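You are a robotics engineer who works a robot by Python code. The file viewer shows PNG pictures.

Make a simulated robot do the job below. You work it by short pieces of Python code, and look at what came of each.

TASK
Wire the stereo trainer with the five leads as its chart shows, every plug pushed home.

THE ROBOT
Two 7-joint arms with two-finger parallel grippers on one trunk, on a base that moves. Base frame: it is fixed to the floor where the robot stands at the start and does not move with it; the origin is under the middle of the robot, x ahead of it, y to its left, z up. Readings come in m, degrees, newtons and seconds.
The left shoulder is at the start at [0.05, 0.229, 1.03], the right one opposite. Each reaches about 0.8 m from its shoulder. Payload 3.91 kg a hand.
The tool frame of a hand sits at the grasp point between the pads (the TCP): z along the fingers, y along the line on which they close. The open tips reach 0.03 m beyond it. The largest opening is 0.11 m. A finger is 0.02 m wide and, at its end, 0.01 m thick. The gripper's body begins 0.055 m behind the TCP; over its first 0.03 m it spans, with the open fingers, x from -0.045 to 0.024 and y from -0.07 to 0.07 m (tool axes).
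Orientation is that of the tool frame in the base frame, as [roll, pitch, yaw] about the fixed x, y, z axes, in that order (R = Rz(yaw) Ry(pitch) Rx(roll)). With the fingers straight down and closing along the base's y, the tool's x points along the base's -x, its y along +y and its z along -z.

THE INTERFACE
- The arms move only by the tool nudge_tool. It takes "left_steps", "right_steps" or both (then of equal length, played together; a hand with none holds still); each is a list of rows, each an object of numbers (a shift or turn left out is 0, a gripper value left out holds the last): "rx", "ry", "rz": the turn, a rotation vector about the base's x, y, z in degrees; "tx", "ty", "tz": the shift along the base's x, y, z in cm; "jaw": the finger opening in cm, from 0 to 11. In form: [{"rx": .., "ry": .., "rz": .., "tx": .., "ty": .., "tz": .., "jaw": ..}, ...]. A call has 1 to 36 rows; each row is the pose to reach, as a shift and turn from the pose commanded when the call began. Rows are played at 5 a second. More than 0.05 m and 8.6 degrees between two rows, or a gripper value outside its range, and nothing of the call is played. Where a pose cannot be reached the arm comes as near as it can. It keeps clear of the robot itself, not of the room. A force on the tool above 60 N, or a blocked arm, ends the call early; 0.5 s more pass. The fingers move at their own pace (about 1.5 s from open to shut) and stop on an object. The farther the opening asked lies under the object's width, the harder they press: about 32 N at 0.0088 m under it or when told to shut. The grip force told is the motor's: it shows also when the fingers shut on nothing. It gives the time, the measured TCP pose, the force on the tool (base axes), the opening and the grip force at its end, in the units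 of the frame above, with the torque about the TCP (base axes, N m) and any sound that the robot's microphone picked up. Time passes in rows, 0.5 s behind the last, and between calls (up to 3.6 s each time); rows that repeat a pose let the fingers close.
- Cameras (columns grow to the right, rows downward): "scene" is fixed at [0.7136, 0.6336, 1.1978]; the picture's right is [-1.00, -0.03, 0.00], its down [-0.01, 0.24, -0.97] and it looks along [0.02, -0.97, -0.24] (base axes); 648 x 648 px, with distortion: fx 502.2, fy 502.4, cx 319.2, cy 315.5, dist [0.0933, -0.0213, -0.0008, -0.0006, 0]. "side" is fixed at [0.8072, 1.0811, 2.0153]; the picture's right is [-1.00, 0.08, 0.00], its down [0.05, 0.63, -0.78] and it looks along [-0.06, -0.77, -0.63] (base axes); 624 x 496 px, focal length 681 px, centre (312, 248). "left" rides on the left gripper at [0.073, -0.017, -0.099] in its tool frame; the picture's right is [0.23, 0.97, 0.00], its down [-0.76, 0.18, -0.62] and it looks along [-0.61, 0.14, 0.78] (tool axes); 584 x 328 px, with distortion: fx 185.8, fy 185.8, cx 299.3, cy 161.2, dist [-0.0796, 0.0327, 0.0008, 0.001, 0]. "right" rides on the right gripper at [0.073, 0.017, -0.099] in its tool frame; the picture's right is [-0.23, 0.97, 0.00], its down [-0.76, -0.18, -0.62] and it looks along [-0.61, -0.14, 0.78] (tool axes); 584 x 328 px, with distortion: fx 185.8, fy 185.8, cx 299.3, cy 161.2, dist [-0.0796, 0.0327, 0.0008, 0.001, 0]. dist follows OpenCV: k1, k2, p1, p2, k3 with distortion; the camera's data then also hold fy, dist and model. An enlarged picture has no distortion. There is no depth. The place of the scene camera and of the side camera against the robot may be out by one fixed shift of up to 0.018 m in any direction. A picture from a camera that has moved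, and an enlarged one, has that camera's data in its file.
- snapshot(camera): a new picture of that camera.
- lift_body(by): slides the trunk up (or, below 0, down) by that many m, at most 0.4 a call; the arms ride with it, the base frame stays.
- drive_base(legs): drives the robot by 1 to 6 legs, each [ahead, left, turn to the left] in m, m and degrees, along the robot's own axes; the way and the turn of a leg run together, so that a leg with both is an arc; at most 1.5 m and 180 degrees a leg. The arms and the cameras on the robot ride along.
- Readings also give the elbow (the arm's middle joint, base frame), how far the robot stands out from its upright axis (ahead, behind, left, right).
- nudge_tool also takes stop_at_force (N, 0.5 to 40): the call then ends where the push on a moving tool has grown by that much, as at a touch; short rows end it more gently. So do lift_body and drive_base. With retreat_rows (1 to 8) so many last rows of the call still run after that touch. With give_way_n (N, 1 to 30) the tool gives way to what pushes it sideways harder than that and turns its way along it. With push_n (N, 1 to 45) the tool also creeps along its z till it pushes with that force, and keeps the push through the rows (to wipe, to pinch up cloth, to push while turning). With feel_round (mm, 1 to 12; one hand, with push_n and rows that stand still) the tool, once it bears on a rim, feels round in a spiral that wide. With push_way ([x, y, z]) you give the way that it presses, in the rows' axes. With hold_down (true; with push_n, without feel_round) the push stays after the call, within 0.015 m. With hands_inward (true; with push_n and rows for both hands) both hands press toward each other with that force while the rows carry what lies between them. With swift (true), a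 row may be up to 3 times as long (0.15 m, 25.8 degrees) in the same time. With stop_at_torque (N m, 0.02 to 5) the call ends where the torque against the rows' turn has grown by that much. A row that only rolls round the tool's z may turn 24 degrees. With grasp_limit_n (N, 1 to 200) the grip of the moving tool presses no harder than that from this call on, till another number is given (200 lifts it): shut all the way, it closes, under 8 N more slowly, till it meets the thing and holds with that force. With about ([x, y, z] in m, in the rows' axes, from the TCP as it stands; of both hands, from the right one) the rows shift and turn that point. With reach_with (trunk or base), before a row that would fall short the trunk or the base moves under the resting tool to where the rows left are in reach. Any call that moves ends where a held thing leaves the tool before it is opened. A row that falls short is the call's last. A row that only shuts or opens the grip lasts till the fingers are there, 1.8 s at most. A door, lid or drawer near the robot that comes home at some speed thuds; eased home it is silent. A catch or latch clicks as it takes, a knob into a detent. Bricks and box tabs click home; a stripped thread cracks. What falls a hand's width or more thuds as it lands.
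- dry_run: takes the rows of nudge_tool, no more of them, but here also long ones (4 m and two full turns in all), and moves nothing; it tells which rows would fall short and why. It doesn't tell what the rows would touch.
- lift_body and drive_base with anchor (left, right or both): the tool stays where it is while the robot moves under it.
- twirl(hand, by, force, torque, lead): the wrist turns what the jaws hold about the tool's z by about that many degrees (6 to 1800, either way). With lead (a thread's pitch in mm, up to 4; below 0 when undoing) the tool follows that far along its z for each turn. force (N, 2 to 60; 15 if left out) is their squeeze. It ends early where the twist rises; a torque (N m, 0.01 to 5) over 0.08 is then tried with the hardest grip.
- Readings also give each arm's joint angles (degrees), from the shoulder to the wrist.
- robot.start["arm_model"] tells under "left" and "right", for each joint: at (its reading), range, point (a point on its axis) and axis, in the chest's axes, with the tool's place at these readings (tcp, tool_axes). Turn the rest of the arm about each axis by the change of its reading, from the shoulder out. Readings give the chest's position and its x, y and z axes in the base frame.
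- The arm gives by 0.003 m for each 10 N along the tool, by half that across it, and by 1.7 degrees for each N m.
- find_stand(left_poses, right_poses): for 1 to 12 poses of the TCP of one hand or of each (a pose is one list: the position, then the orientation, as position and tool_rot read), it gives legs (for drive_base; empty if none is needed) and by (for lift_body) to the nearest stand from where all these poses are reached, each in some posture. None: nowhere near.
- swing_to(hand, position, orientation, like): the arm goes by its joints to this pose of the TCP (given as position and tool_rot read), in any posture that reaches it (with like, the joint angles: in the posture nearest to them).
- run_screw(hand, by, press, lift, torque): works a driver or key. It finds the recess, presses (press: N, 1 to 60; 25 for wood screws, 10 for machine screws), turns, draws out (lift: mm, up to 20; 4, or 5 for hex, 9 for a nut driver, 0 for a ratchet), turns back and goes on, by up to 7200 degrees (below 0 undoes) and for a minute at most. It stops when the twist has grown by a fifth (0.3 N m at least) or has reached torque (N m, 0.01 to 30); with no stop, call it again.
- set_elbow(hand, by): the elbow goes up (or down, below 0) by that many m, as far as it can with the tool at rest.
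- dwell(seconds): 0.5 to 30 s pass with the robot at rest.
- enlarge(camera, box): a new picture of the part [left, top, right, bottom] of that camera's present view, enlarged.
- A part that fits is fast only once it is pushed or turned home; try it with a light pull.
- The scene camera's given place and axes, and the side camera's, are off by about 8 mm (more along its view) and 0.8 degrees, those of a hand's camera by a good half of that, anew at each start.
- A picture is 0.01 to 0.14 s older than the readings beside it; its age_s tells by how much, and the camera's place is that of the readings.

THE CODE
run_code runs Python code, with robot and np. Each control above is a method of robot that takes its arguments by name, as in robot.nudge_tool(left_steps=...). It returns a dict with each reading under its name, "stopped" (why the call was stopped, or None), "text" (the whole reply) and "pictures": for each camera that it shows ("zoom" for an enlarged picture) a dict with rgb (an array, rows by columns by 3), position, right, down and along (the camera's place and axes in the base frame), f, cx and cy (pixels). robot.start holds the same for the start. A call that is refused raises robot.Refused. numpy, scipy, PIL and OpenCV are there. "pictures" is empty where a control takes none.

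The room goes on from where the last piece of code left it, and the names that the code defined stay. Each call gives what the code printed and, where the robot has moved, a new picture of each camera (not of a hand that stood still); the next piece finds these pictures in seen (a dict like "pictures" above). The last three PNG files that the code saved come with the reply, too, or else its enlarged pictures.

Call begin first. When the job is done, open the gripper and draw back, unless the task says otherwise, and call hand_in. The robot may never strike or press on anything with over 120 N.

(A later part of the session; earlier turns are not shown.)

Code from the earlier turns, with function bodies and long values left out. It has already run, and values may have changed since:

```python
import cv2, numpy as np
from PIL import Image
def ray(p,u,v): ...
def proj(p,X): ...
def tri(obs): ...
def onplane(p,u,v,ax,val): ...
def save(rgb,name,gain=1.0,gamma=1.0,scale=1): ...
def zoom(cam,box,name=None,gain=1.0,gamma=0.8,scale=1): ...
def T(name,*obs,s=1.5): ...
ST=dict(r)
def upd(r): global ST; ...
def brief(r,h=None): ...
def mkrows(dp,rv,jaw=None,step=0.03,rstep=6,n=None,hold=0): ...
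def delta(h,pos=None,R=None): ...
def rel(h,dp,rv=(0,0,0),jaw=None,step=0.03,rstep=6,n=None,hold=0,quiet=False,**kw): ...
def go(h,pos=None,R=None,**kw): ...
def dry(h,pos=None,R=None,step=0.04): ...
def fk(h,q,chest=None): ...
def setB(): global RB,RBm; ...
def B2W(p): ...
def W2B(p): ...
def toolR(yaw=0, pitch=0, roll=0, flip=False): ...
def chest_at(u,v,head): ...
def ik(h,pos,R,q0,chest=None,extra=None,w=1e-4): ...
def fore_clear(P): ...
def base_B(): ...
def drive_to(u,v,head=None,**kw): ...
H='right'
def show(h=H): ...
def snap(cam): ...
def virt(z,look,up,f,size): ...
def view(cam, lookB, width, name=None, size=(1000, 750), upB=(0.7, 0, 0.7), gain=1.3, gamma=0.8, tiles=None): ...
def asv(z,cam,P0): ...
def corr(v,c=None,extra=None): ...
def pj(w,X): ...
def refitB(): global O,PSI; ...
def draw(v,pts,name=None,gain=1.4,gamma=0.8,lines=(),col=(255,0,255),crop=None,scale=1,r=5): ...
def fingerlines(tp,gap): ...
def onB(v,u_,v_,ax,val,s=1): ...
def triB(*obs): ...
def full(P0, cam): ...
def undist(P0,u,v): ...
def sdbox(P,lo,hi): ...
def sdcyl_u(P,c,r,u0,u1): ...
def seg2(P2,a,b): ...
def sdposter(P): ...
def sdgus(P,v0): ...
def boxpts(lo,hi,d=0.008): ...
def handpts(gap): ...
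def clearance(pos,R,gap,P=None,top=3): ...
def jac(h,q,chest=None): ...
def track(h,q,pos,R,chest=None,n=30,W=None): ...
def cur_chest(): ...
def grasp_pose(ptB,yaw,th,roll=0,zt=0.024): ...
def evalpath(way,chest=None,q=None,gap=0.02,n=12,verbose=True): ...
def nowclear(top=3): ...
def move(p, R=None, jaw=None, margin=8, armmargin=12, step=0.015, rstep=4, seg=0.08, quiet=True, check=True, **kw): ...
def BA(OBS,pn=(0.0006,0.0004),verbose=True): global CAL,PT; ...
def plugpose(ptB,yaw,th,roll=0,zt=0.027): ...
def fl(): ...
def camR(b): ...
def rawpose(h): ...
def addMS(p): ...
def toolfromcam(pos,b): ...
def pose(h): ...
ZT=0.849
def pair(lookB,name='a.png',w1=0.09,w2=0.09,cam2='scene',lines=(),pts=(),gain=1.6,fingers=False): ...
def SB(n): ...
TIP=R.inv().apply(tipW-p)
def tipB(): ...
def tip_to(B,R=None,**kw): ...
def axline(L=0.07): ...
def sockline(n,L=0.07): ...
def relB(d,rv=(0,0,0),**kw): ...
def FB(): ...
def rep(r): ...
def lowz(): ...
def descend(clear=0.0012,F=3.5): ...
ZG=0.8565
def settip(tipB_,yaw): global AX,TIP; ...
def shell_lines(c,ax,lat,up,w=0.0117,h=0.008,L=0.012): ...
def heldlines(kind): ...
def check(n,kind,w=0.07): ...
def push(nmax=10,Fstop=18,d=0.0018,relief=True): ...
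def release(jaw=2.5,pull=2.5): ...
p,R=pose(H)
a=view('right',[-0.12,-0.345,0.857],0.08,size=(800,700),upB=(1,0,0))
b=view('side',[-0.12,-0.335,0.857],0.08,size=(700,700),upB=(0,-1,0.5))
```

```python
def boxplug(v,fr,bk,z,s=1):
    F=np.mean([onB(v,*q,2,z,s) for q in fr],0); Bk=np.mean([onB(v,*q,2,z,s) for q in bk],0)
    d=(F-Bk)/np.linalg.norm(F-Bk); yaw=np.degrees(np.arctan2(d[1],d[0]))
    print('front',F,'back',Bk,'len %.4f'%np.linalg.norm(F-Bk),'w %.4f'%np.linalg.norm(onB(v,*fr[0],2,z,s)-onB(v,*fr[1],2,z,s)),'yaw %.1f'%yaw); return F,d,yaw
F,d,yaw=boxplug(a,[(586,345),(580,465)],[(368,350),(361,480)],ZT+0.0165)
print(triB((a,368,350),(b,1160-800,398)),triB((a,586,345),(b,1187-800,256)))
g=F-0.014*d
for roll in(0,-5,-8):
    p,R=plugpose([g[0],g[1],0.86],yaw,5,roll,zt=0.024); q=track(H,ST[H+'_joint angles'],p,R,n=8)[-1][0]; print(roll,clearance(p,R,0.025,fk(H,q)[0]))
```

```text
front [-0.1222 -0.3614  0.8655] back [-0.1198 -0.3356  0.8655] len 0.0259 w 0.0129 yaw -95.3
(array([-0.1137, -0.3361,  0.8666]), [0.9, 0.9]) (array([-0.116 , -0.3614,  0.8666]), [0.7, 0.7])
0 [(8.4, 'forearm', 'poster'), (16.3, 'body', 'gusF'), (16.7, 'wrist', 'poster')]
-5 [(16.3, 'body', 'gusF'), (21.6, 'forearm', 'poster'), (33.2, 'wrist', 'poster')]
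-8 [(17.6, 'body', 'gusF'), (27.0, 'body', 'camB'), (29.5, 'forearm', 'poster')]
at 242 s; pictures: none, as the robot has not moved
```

```python
move(*plugpose([g[0],g[1],0.89],yaw,5,-6,zt=0.024),jaw=2.6,step=0.01)
move(*plugpose([g[0],g[1],0.878],yaw,5,-6,zt=0.024),step=0.005)
r=descend(0.0025)
r=rel(H,[0,0,0],jaw=0,n=1,hold=3,quiet=True); print(ST[H+'_finger_gap'],ST[H+'_gripper_force'],FB())
settip(np.r_[(F+0.012*d)[:2],ZT+0.0088],yaw)
tip_to([-0.11,-0.385,0.90],toolR(-90,5,-6),step=0.008)
tip_to([-0.10,-0.46,0.92],toolR(-90,5,-4),step=0.01,stop_at_force=3)
```

```text
at [-0.118  -0.3462  0.9153] err mm [ 0.2 -0.6  1.5] deg [-0.  -0.2 -0.1] q [63.0, 99.6, -102.3, 105.0, -89.3, 56.2, -1.5] F [0.6, 0.2, 0.7] gap 0.0257 [(18.8, 'body', 'gusF'), (24.8, 'wrist', 'poster')]
at [-0.1187 -0.3451  0.9023] err mm [-0.5  0.5  0.6] deg [-0.1  0.2 -0.1] q [61.9, 97.7, -103.5, 103.1, -88.7, 53.9, -2.0] F [0.1, 0.4, 0.8] gap 0.0257 [(18.5, 'body', 'gusF'), (25.9, 'forearm', 'poster')]
low 0.8512 F [-0.4 -0.8  0.8] tcp [-0.1174 -0.3457  0.8841] [(17.1, 'body', 'gusF')]
0.0129 31.3 [0.2 0.6 0. ]
TIP [-0.0257 -0.0005  0.0288]
pitch in hand 5.096885357275608
at [-0.1065 -0.3568  0.9244] err mm [ 0.7  0.1 -2. ] deg [0. 0. 0.] q [65.7, 101.8, -103.5, 104.6, -88.5, 58.4, -9.9] F [-0.4, 1.0, -0.2] gap 0.0129 [(24.8, 'body', 'gusF'), (27.7, 'body', 'camB')]
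at [-0.1005 -0.4309  0.9477] err mm [-2.3  1.   1.2] deg [0.4 0.  0.2] q [64.1, 115.6, -104.7, 111.7, -90.2, 56.0, -16.1] F [0.7, -0.2, -0.5] gap 0.0129 [(16.1, 'body', 'gusF'), (35.7, 'wrist', 'poster')]
at 253 s; pictures: scene, right, side
```

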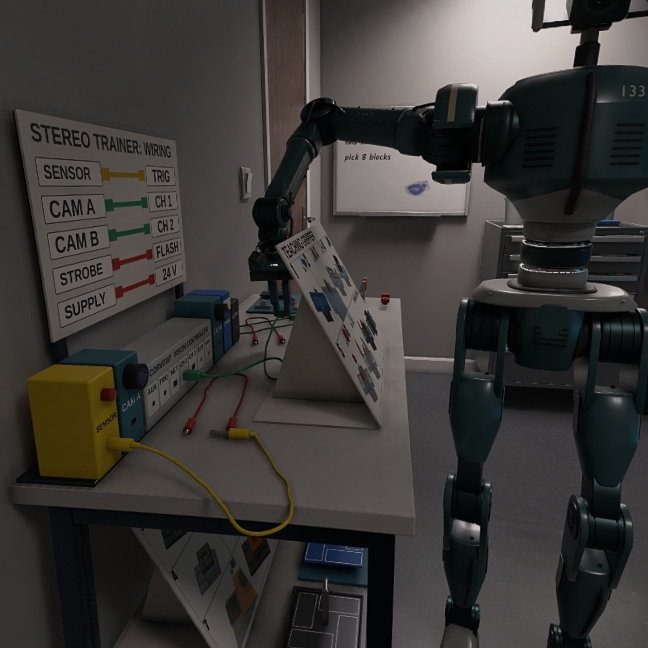

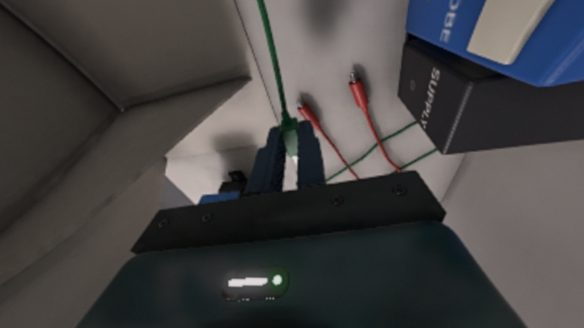

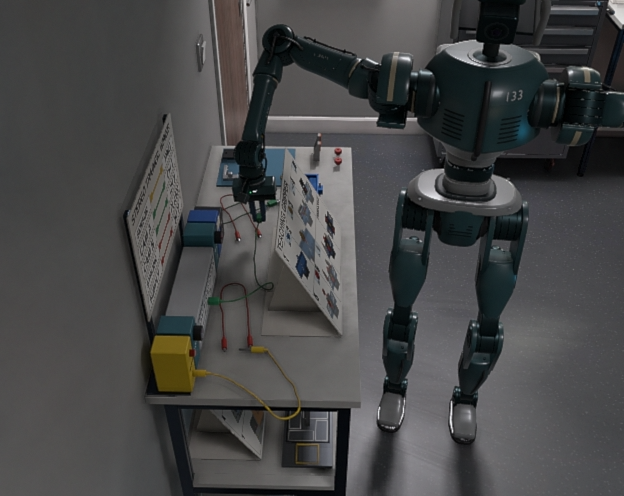

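```python
tip_to([-0.09,-0.53,0.92],toolR(-90,5,-4),step=0.008,stop_at_force=2.5)
c=view('side',[-0.09,-0.3,0.88],0.36,'b.png',size=(800,800),upB=(0,-1,0.5),gain=1.5)
```

```text
at [-0.0871 -0.503   0.9463] err mm [ 1.  -1.1 -0.2] deg [-0.1  0.   0.1] q [65.5, 124.1, -111.5, 110.0, -88.7, 52.5, -27.7] F [-0.4, -0.2, -0.2] gap 0.0129 [(48.5, 'wrist', 'poster'), (52.8, 'forearm', 'poster')]
at 257 s; pictures: scene, right, side, b.png
```

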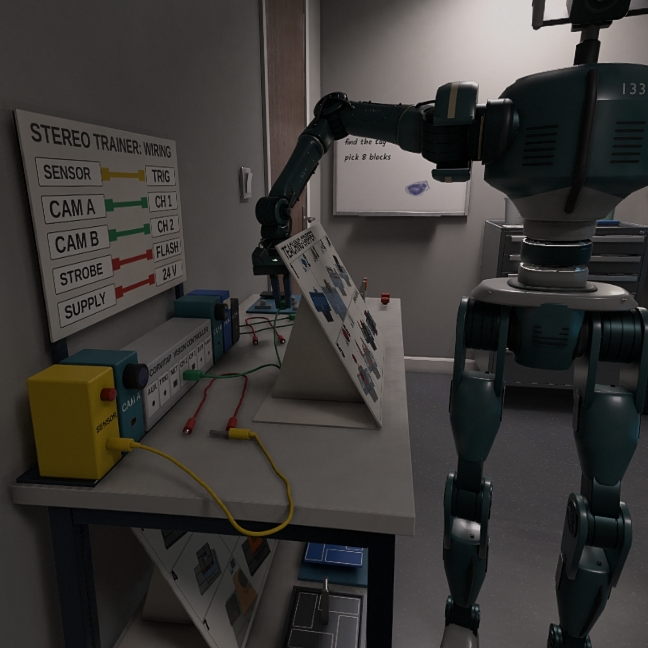

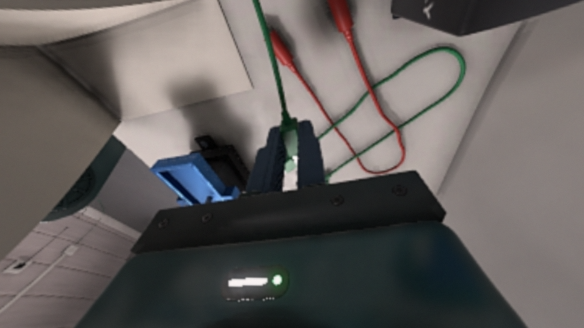

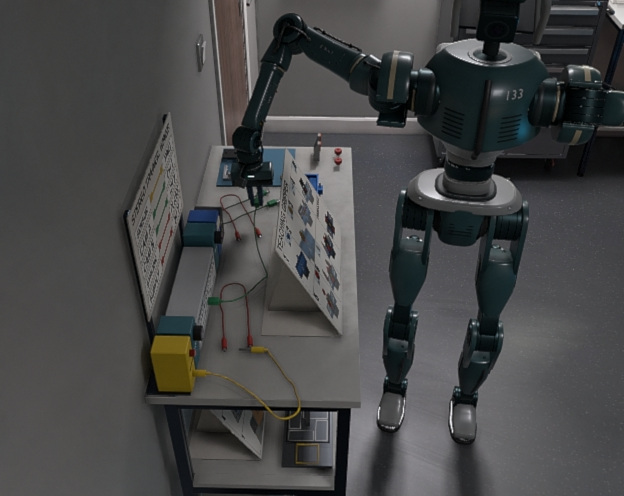

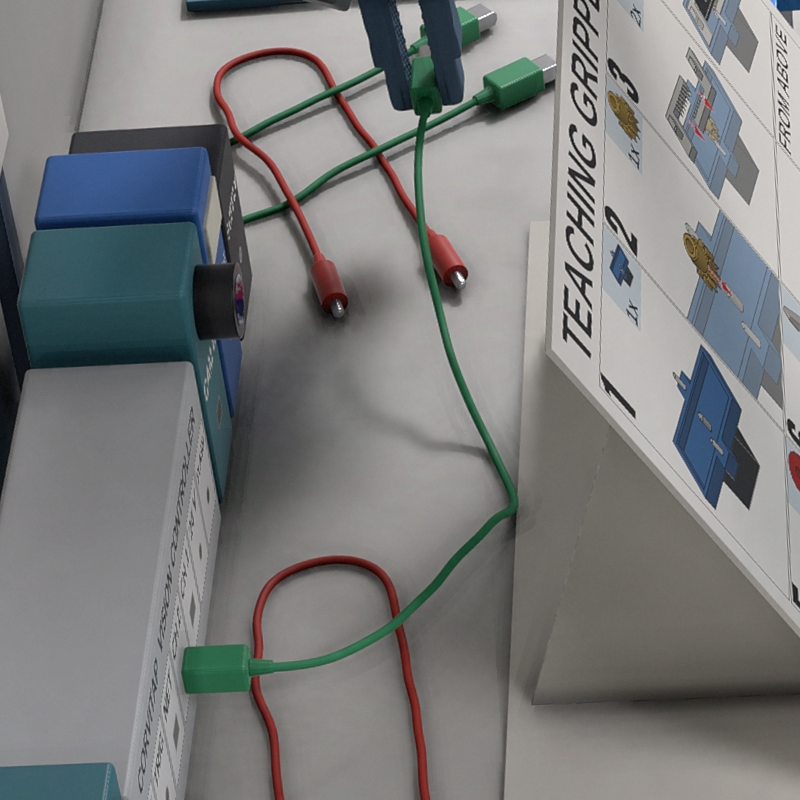

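```python
tip_to([-0.085,-0.43,0.895],toolR(-80,5,-4),step=0.008)
tip_to([-0.082,-0.37,0.875],toolR(-65,5,-6),step=0.008)
r=descend(0.003,F=2.5)
c=view('side',[-0.09,-0.28,0.87],0.26,'b.png',size=(800,800),upB=(0,-1,0.5),gain=1.5)
```

```text
at [-0.09   -0.402   0.9233] err mm [-1.9 -0.1  1.8] deg [-0.1 -0.2 -0.1] q [66.7, 107.2, -108.2, 105.8, -92.5, 55.3, -21.8] F [0.4, 0.2, 0.1] gap 0.0128 [(20.4, 'body', 'gusF'), (27.1, 'body', 'strobe')]
at [-0.0912 -0.3415  0.9001] err mm [ 0.2  1.8 -1.3] deg [-0.  -0.2 -0.1] q [66.1, 95.2, -106.6, 98.0, -91.1, 57.0, -32.5] F [-0.2, -0.1, -0.7] gap 0.0128 [(10.9, 'body', 'camB'), (24.7, 'body', 'strobe')]
low 0.8520 F [-0.1  0.9 -0.3] tcp [-0.0917 -0.3431  0.8842] [(10.5, 'body', 'camB')]
at 264 s; pictures: scene, right, side, b.png
```

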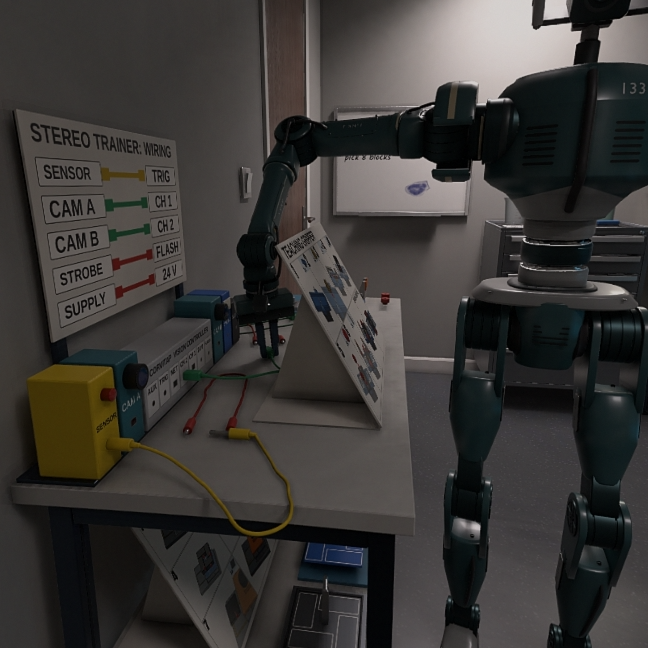

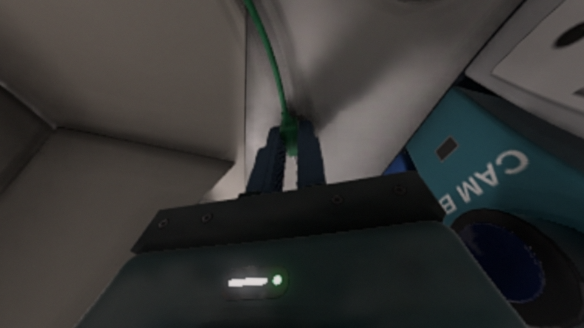

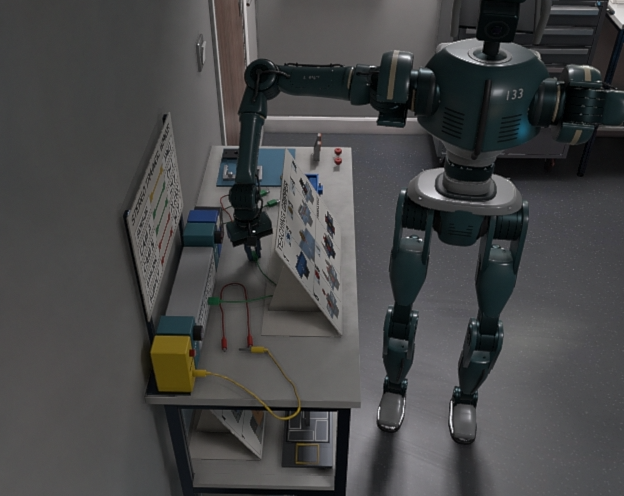

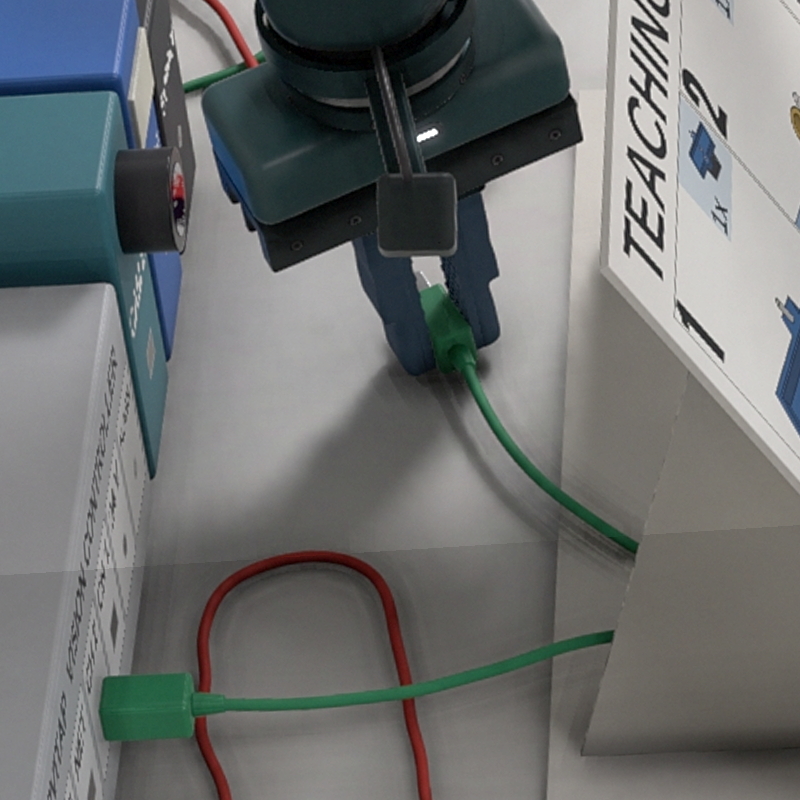

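```python
t=tipB(); print(t)
tip_to([-0.088,-0.384,t[2]+0.0015],toolR(-68,5,0),step=0.004,rstep=1.5)
r=descend(0.0042,F=2)
r=rel(H,[0,0,0],jaw=3.0,n=1,hold=3,quiet=True)
t=tipB(); print(t)
a=view('right',t+[-0.008,0.022,0],0.08,size=(800,700),upB=(0.37,-0.93,0.5))
b=view('scene',t+[-0.008,0.022,0],0.08,size=(700,700),upB=(0,0,1))
Image.fromarray(np.hstack([draw(a,[],gain=1.3),draw(b,[],gain=1.5)])).save('a.png')
```

```text
[-0.0823 -0.3698  0.8578]
at [-0.0981 -0.3576  0.8864] err mm [0.4 0.4 0.5] deg [-0.   0.3 -0. ] q [63.0, 97.1, -108.5, 103.1, -100.8, 49.9, -21.1] F [-0.3, 0.2, -0.9] gap 0.0128 [(14.8, 'body', 'gusF'), (19.6, 'forearm', 'poster')]
low 0.8519 F [-1.2  0.3  0.3] tcp [-0.0979 -0.3588  0.8828] [(14.0, 'body', 'gusF')]
[-0.0875 -0.3851  0.8562]
at 268 s; pictures: scene, right, side, a.png
```

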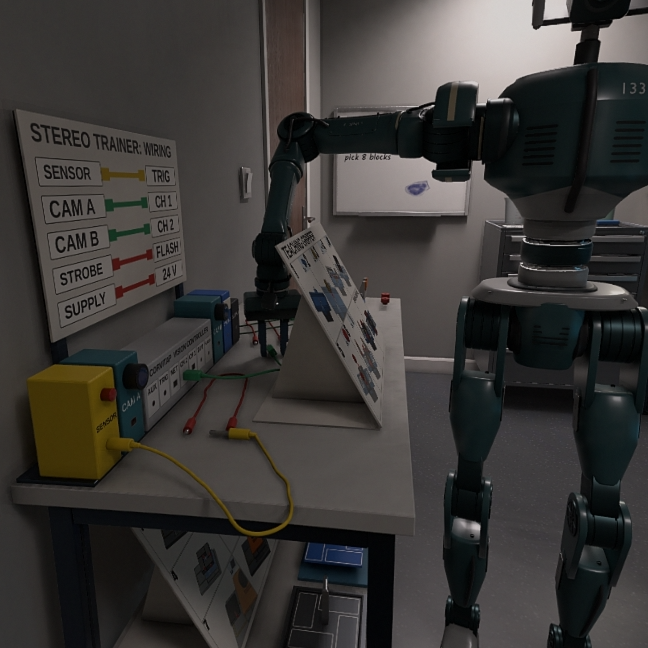

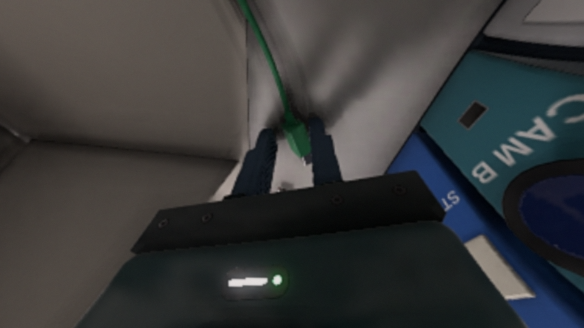

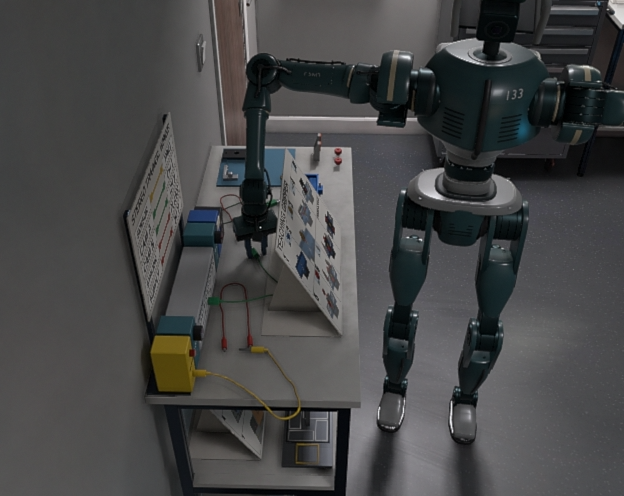

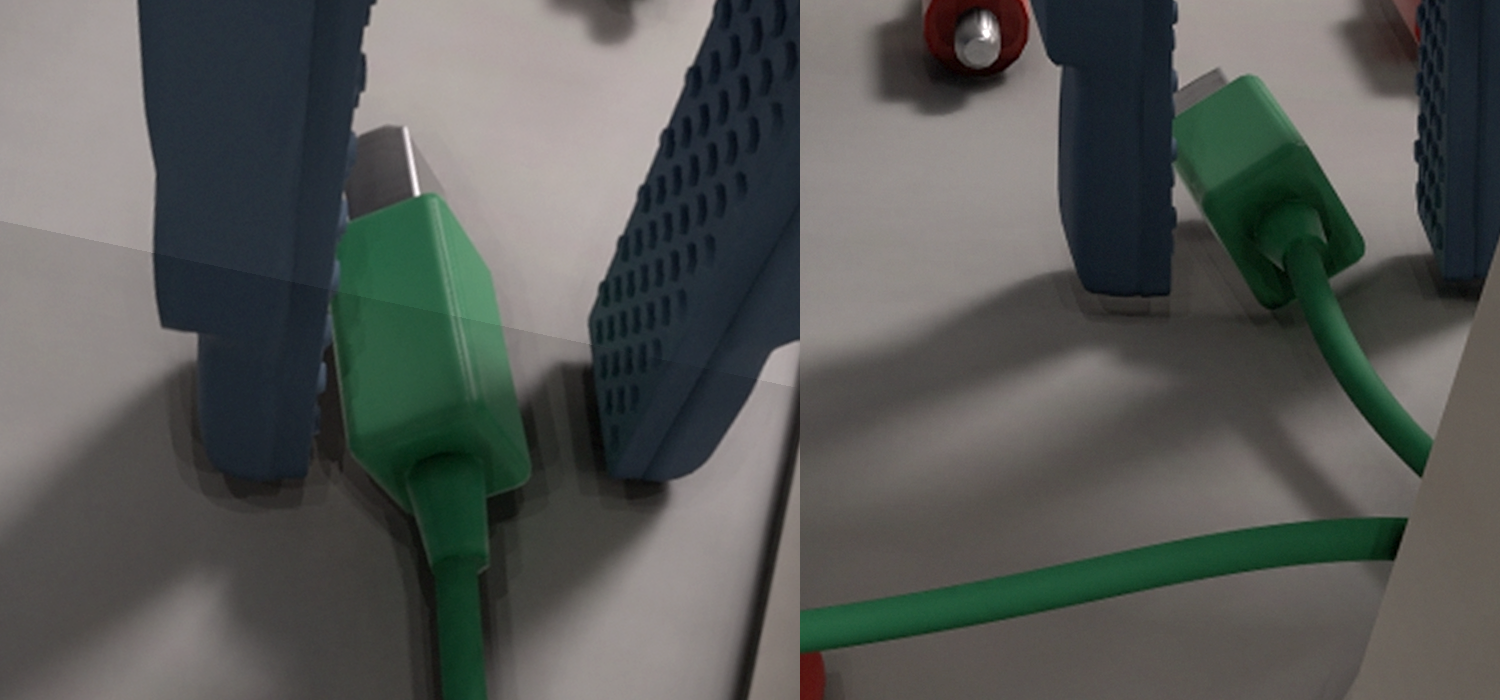

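```python
p,R=pose(H); dy=R.apply([0,0.006,0])
r=rel(H,dy+[0,0,0.001],jaw=4.6,n=3,hold=3,quiet=True); print(nowclear())
a=view('right',t+[0.0,0.026,0],0.08,size=(800,700),upB=(0.37,-0.93,0.5))
b=view('scene',t+[0.0,0.026,0],0.08,size=(700,700),upB=(0,0,1))
Image.fromarray(np.hstack([draw(a,[],gain=1.3),draw(b,[],gain=1.5)])).save('a.png')
```

```text
[(21.3, 'body', 'gusF'), (22.7, 'body', 'camB'), (23.0, 'forearm', 'poster')]
at 269 s; pictures: scene, right, side, a.png
```

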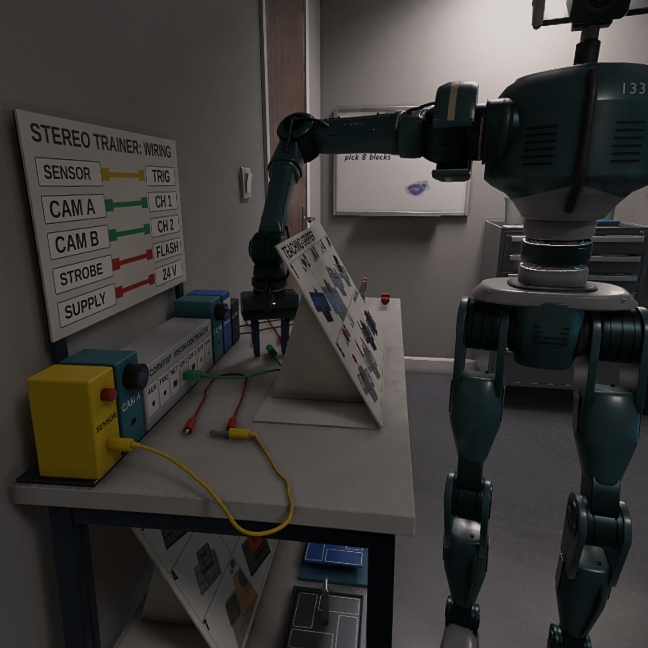

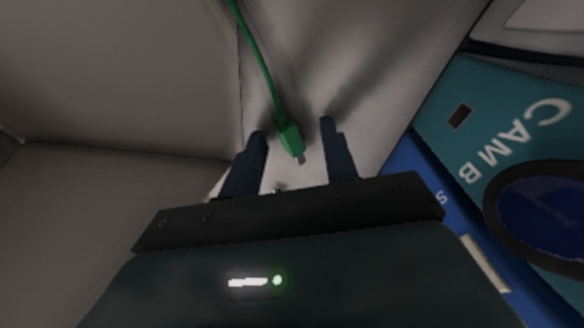

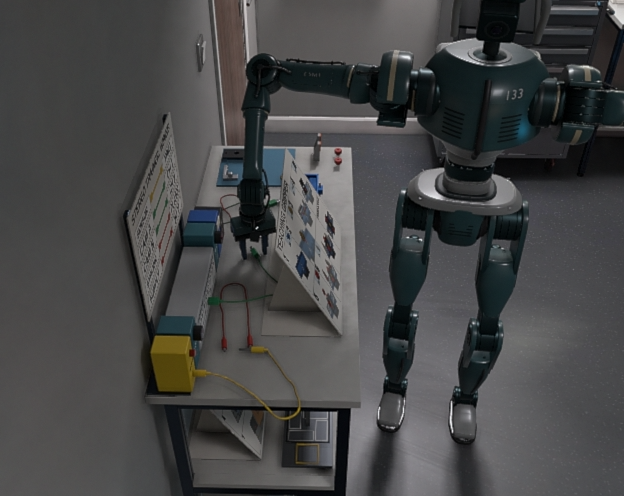

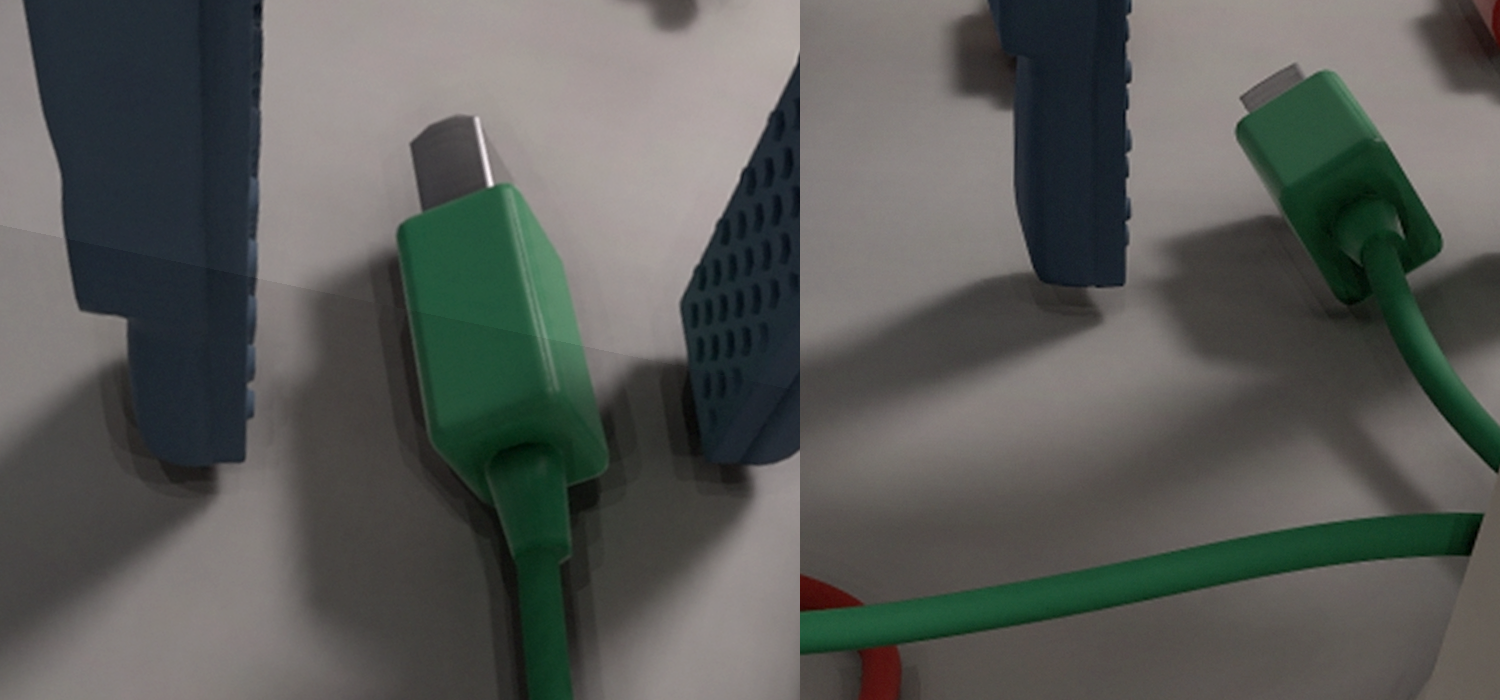

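```python
p,R=pose(H)
def inT(XB): return R.inv().apply(B2W(XB)-p)
for n,qa,qb in [('top back',(548,392),(576,140)),('top front',(508,184),(526,70)),('lead back',(432,440),(483,195)),('lead front',(399,228),(436,125)),('trail back',(606,468),(641,248))]:
    X,e=triB((a,*qa),(b,*qb)); print(n,X,e,inT(X))
print(lowz())
```

```text
top back [-0.0992 -0.3493  0.8705] [0.9, 0.9] [ 0.0101 -0.0047  0.0134]
top front [-0.0882 -0.3716  0.8709] [0.5, 0.5] [-0.0146 -0.0029  0.015 ]
lead back [-0.0902 -0.3435  0.8652] [0.6, 0.6] [0.0126 0.0059 0.0184]
lead front [-0.0789 -0.3664  0.8652] [0.5, 0.5] [-0.0128  0.0077  0.0206]
trail back [-0.1066 -0.3519  0.8575] [0.6, 0.6] [ 0.0117 -0.0125  0.0263]
0.8537093175300545
at 269 s; pictures: none, as the robot has not moved
```

```python
p,R=pose(H); y=R.apply([0,1,0]); y[2]=0
move(p+[0,0,0.010],R,jaw=3.4,step=0.004,margin=5)
p1=pose(H)[0]; print(lowz())
move(p+[0,0,0.010]+0.021*y,R,step=0.0015,margin=4,stop_at_force=4)
a=view('right',t+[0.0,0.026,0],0.08,size=(800,700),upB=(0.37,-0.93,0.5))
b=view('scene',t+[0.0,0.026,0],0.08,size=(700,700),upB=(0,0,1))
Image.fromarray(np.hstack([draw(a,[],gain=1.3),draw(b,[],gain=1.5)])).save('a.png')
```

```text
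at [-0.0926 -0.355   0.8946] err mm [-1.2  0.8 -0. ] deg [-0. -0. -0.] q [63.3, 97.8, -107.1, 102.9, -99.7, 51.5, -22.7] F [0.4, -1.1, -0.6] gap 0.034 [(22.2, 'body', 'gusF'), (23.6, 'body', 'camB')]
0.8637220986074365
NOT MOVED (piece 1/1): [(2.6, 'body', 'camB')] err 0.000 [  64.   96. -106.   98.  -96.   52.  -27.]
Traceback (most recent call last):
  File "code67", line 5, in <module>
    move(p+[0,0,0.010]+0.021*y,R,step=0.0015,margin=4,stop_at_force=4)
    ~~~~^^^^^^^^^^^^^^^^^^^^^^^^^^^^^^^^^^^^^^^^^^^^^^^^^^^^^^^^^^^^^^
  File "code26", line 17, in move
    print('NOT MOVED (piece %d/%d):'%(i,ns),bad[:3],'err %.3f'%err,o[-1][0].round(0)); raise RuntimeError('unsafe')
                                                                                       ^^^^^^^^^^^^^^^^^^^^^^^^^^^^
RuntimeError: unsafe
at 270 s; pictures: scene, right, side
```

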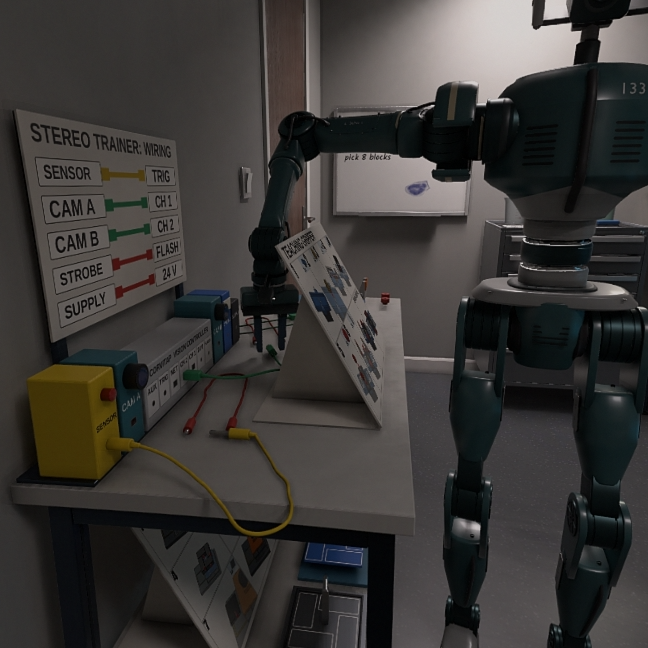

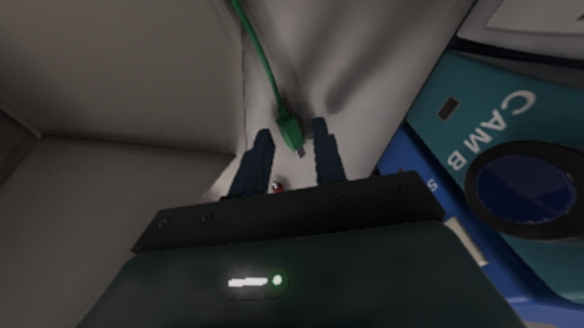

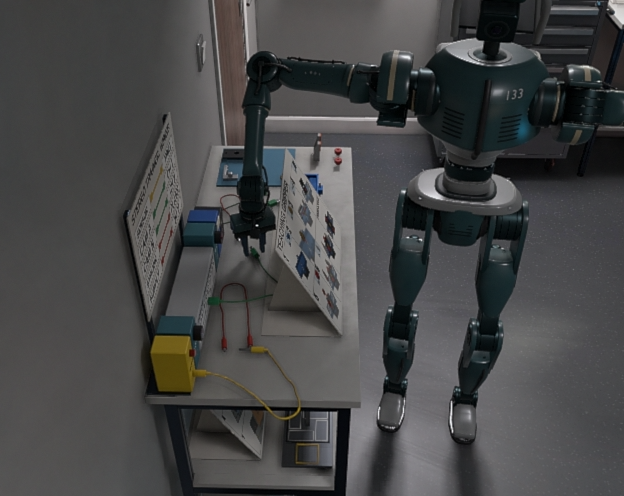

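```python
move(p+[0,0,0.010]+0.005*y,R,jaw=2.7,step=0.0015,margin=4,stop_at_force=4)
move(p+[0,0,0.010]+0.017*y,R,step=0.0012,margin=4,stop_at_force=4)
a=view('right',t+[0.0,0.026,0],0.08,size=(800,700),upB=(0.37,-0.93,0.5))
b=view('scene',t+[0.0,0.026,0],0.08,size=(700,700),upB=(0,0,1))
Image.fromarray(np.hstack([draw(a,[],gain=1.3),draw(b,[],gain=1.5)])).save('a.png')
```

```text
at [-0.0878 -0.3551  0.895 ] err mm [-1.  -1.2  0.4] deg [-0.   0.   0.2] q [63.3, 97.7, -106.9, 102.0, -98.9, 51.6, -23.8] F [-0.3, 0.0, -0.5] gap 0.0271 [(19.2, 'body', 'camB'), (25.5, 'body', 'strobe')]
at [-0.0756 -0.3494  0.8934] err mm [ 0.   0.  -1.2] deg [0. 0. 0.] q [63.3, 96.5, -106.3, 98.8, -96.8, 51.9, -26.5] F [0.0, -0.3, -0.7] gap 0.0271 [(6.4, 'body', 'camB'), (13.3, 'body', 'strobe')]
at 274 s; pictures: scene, right, side, a.png
```

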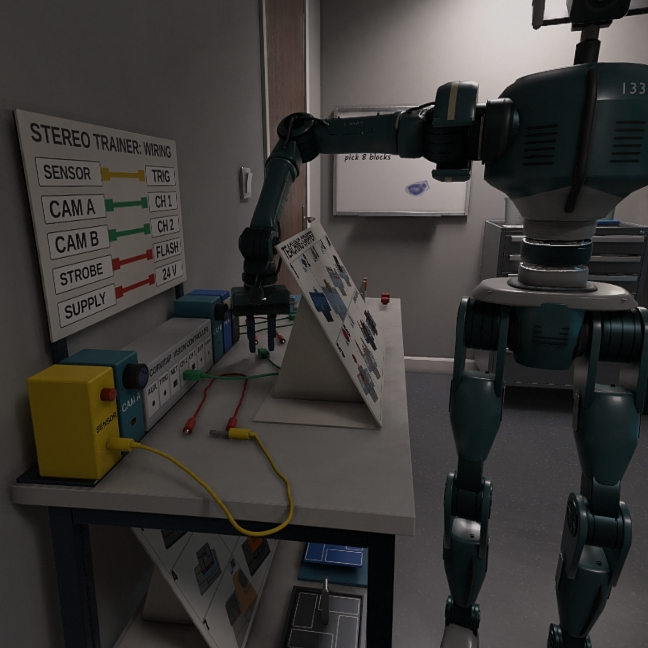

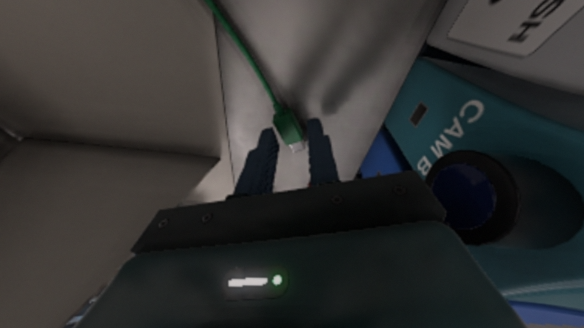

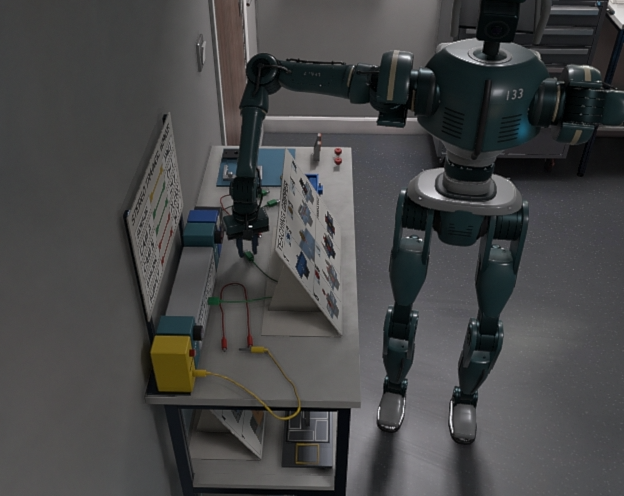

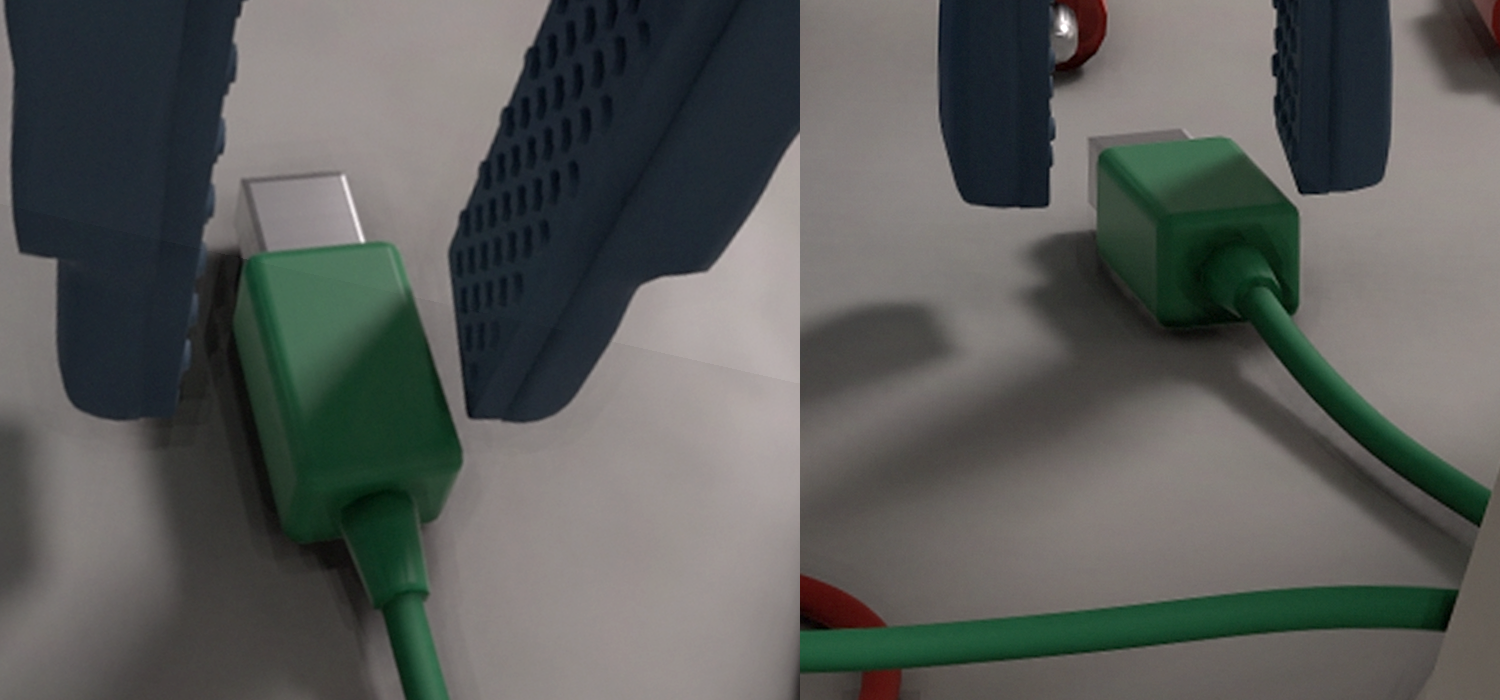

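```python
print(triB((a,250,256),(b,301,152)),triB((a,458,455),(b,496,208)),triB((a,305,462),(b,362,213)))
F,d,yaw=boxplug(a,[(248,254),(396,242)],[(300,468),(462,460)],0.863)
g=F-0.018*d
def testgrasp(g,yaw,th,rolls=(0,),gap=0.026,zt=0.027,z=ZG,flip=False):
    for roll in rolls:
        R=toolR(yaw,th,roll,flip); p=B2W([g[0],g[1],z])-R.apply([0,0,zt]); o=track(H,ST[H+'_joint angles'],p,R,n=10); q=o[-1][0]; print(yaw,th,roll,'err %.3f'%o[-1][3],q.round(0),clearance(p,R,gap,fk(H,q)[0]))
testgrasp(g,yaw,22,(0,-4,-8))
```

```text
(array([-0.0658, -0.3576,  0.8637]), [0.0, 0.0]) (array([-0.0919, -0.3437,  0.8637]), [0.3, 0.3]) (array([-0.0784, -0.337 ,  0.8642]), [0.1, 0.1])
front [-0.0722 -0.3621  0.863 ] back [-0.0851 -0.3403  0.863 ] len 0.0254 w 0.0156 yaw -59.5
-59.46581573537766 22 0 err 0.000 [  63.   86. -106.   97. -109.   69.  -19.] [(6.2, 'forearm', 'poster'), (18.5, 'body', 'camB'), (21.4, 'wrist', 'poster')]
-59.46581573537766 22 -4 err 0.000 [  63.   85. -106.   94. -104.   70.  -25.] [(13.8, 'body', 'camB'), (14.0, 'forearm', 'poster'), (32.1, 'wrist', 'poster')]
-59.46581573537766 22 -8 err 0.000 [  64.   83. -105.   91.  -99.   72.  -30.] [(9.6, 'body', 'camB'), (21.8, 'forearm', 'poster'), (29.8, 'body', 'strobe')]
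at 274 s; pictures: none, as the robot has not moved
```

```python
ZT=0.850; ZG=0.857
move(*plugpose([g[0],g[1],0.875],yaw,22,-4),margin=5,armmargin=8,step=0.004,rstep=2.5,stop_at_force=5)
print(nowclear())
p,R=plugpose([g[0],g[1],0.868],yaw,22,-4); move(p,R,margin=5,armmargin=8,step=0.004)
r=descend(0.0005)
r=rel(H,[0,0,0],jaw=0,n=1,hold=3,quiet=True); print(ST[H+'_finger_gap'],ST[H+'_gripper_force'],FB())
settip(np.r_[(F+0.012*d)[:2],ZG+0.0005],yaw)
a,b=pair([g[0],g[1],0.86],w1=0.09,w2=0.09)
```

```text
at [-0.0852 -0.3365  0.9009] err mm [-0.2  0.6  1. ] deg [ 0.1 -0.3  0.1] q [63.7, 87.0, -103.0, 97.0, -104.5, 72.8, -24.8] F [0.1, -0.4, -0.1] gap 0.0271 [(14.1, 'body', 'camB'), (14.7, 'forearm', 'poster')]
[(14.1, 'body', 'camB'), (14.7, 'forearm', 'poster'), (21.5, 'wrist', 'poster')]
at [-0.0833 -0.3376  0.8936] err mm [ 1.7 -0.5  0.7] deg [ 0.   0.3 -0.2] q [63.0, 86.3, -103.4, 95.6, -103.7, 71.5, -25.4] F [-0.4, -0.4, -0.6] gap 0.0271 [(11.4, 'body', 'camB'), (16.6, 'forearm', 'poster')]
t 278.6 stopped: stopped in row 4 (right hand): the force on the tool changed by as much as was asked; the commanded pose now lies on the row's line, as far along as the tool got
  right [0.8642, -0.3266, 0.8831] [-175.4, 21.8, 116.0] F [0.0, -0.6, 0.5] gap 0.0271 gf 0.1 q [61.9, 85.2, -103.8, 94.5, -103.8, 70.0, -25.1] elb [0.8106, -0.4801, 1.2578]
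  # right joints allow a turn about the tool's z of: [190.0, -140.0]
  # stops so far: 1
  # stopped in row 4 (right hand): the force on the tool changed by as much as was asked; the commanded pose now lies on the row's line, as far along as the tool got
low 0.8514 F [ 0.1 -0.6  0.5] tcp [-0.0831 -0.3386  0.8845] [(11.4, 'body', 'camB')]
0.0161 32.4 [0.4 0.  0. ]
TIP [-0.0245 -0.0001  0.0406]
pitch in hand 21.766300141946306
at 280 s; pictures: scene, right, side, a.png
```

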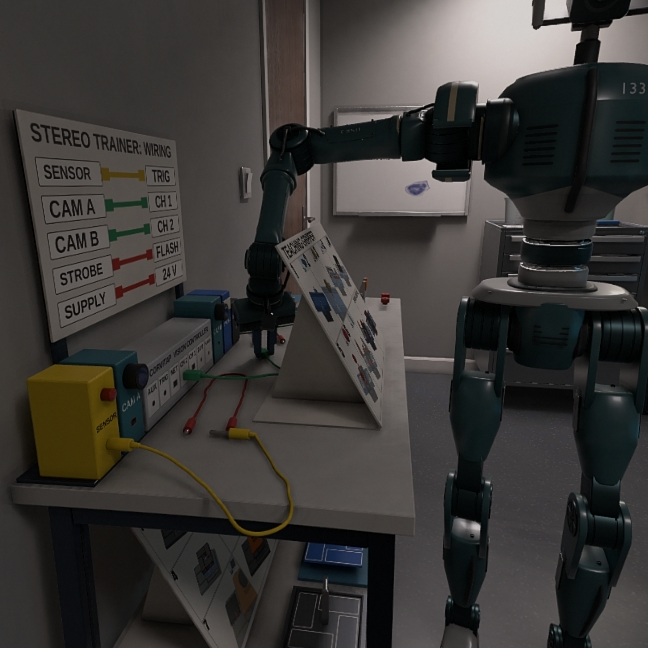

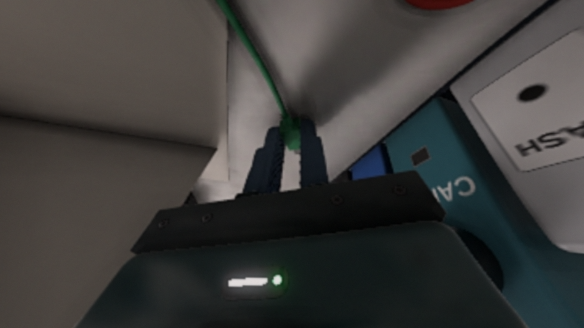

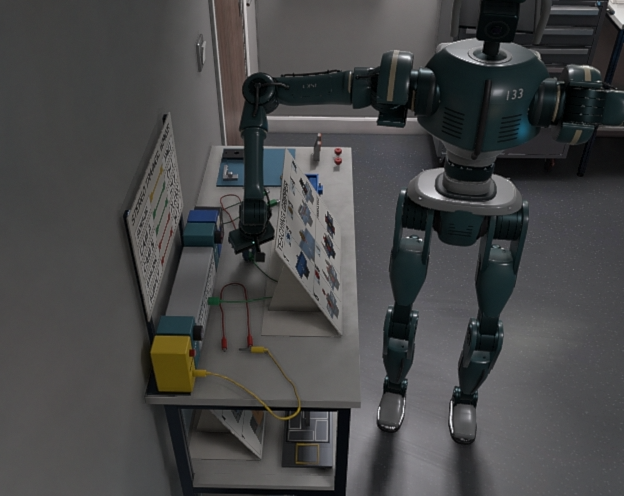

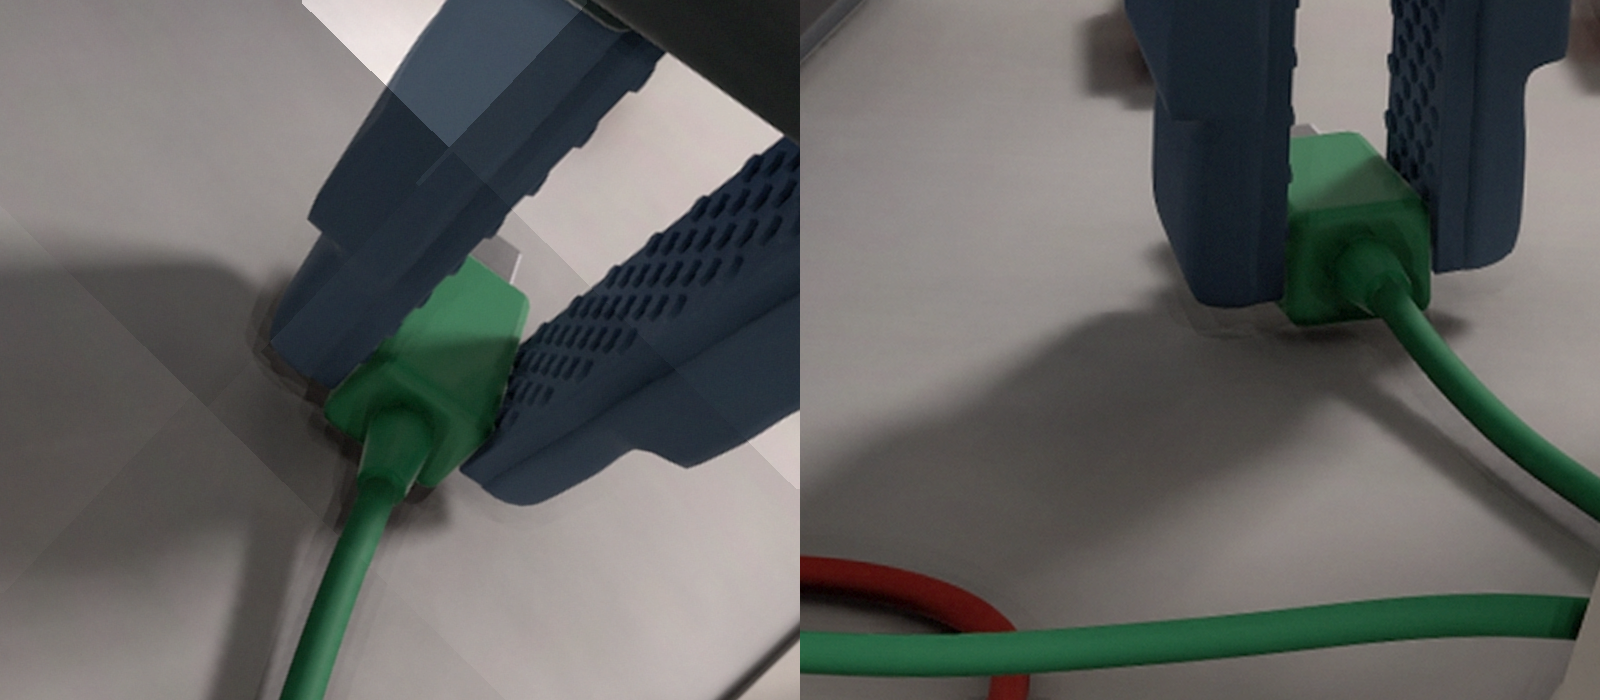

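```python
def tp(B,R): return (B2W(B)-R.apply(TIP),R)
evalpath([('up',tp([-0.058,-0.37,0.895],toolR(-55,20,-4))),('mid',tp([-0.025,-0.335,0.897],toolR(-25,19,-3))),('pre',tp([-0.008,-0.308,0.892],toolR(0,20,0))),('pre2',tp([-0.006,-0.308,0.89],toolR(0,22,0))),('in',tp([0.011,-0.308,0.89],toolR(0,22,0)))],gap=0.016)
p,R=tp([0.011,-0.308,0.89],toolR(0,22,0)); print(clearance(p,R,0.016,top=5))
p,R=tp([0.011,-0.308,0.89],toolR(0,20,0)); print(clearance(p,R,0.016,top=5))
```

```text
up       err 0.000 [  65.   91. -101.  100. -104.   74.  -31.] elb [-0.12 -0.52  1.28] [(8.5, 'body', 'camB')] [(16.6, 'forearm', 'poster')]
   mid      err 0.000 [  65.   92. -100.  102. -114.   68.  -56.] elb [-0.12 -0.53  1.28] [(12.5, 'wrist', 'poster')] [(19.2, 'forearm', 'poster')]
   pre      err 0.000 [  64.   95. -102.  104. -122.   55.  -74.] elb [-0.12 -0.54  1.29] [(11.0, 'wrist', 'poster')] [(17.0, 'forearm', 'poster')]
   pre2     err 0.000 [  63.   95. -103.  104. -126.   56.  -71.] elb [-0.12 -0.54  1.28] [(10.3, 'wrist', 'poster')] [(13.2, 'forearm', 'poster')]
   in       err 0.000 [  63.   95. -102.  101. -124.   54.  -74.] elb [-0.12 -0.54  1.28] [(5.1, 'body', 'strobe')] [(15.7, 'forearm', 'poster')]
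[(5.1, 'body', 'strobe'), (5.7, 'fingers', 'camB'), (6.7, 'body', 'camB'), (12.3, 'fingers', 'strobe'), (14.1, 'fingers', 'ctrl')]
[(3.7, 'fingers', 'camB'), (3.9, 'body', 'strobe'), (4.6, 'body', 'camB'), (12.3, 'fingers', 'strobe'), (14.0, 'fingers', 'ctrl')]
at 280 s; pictures: none, as the robot has not moved
```

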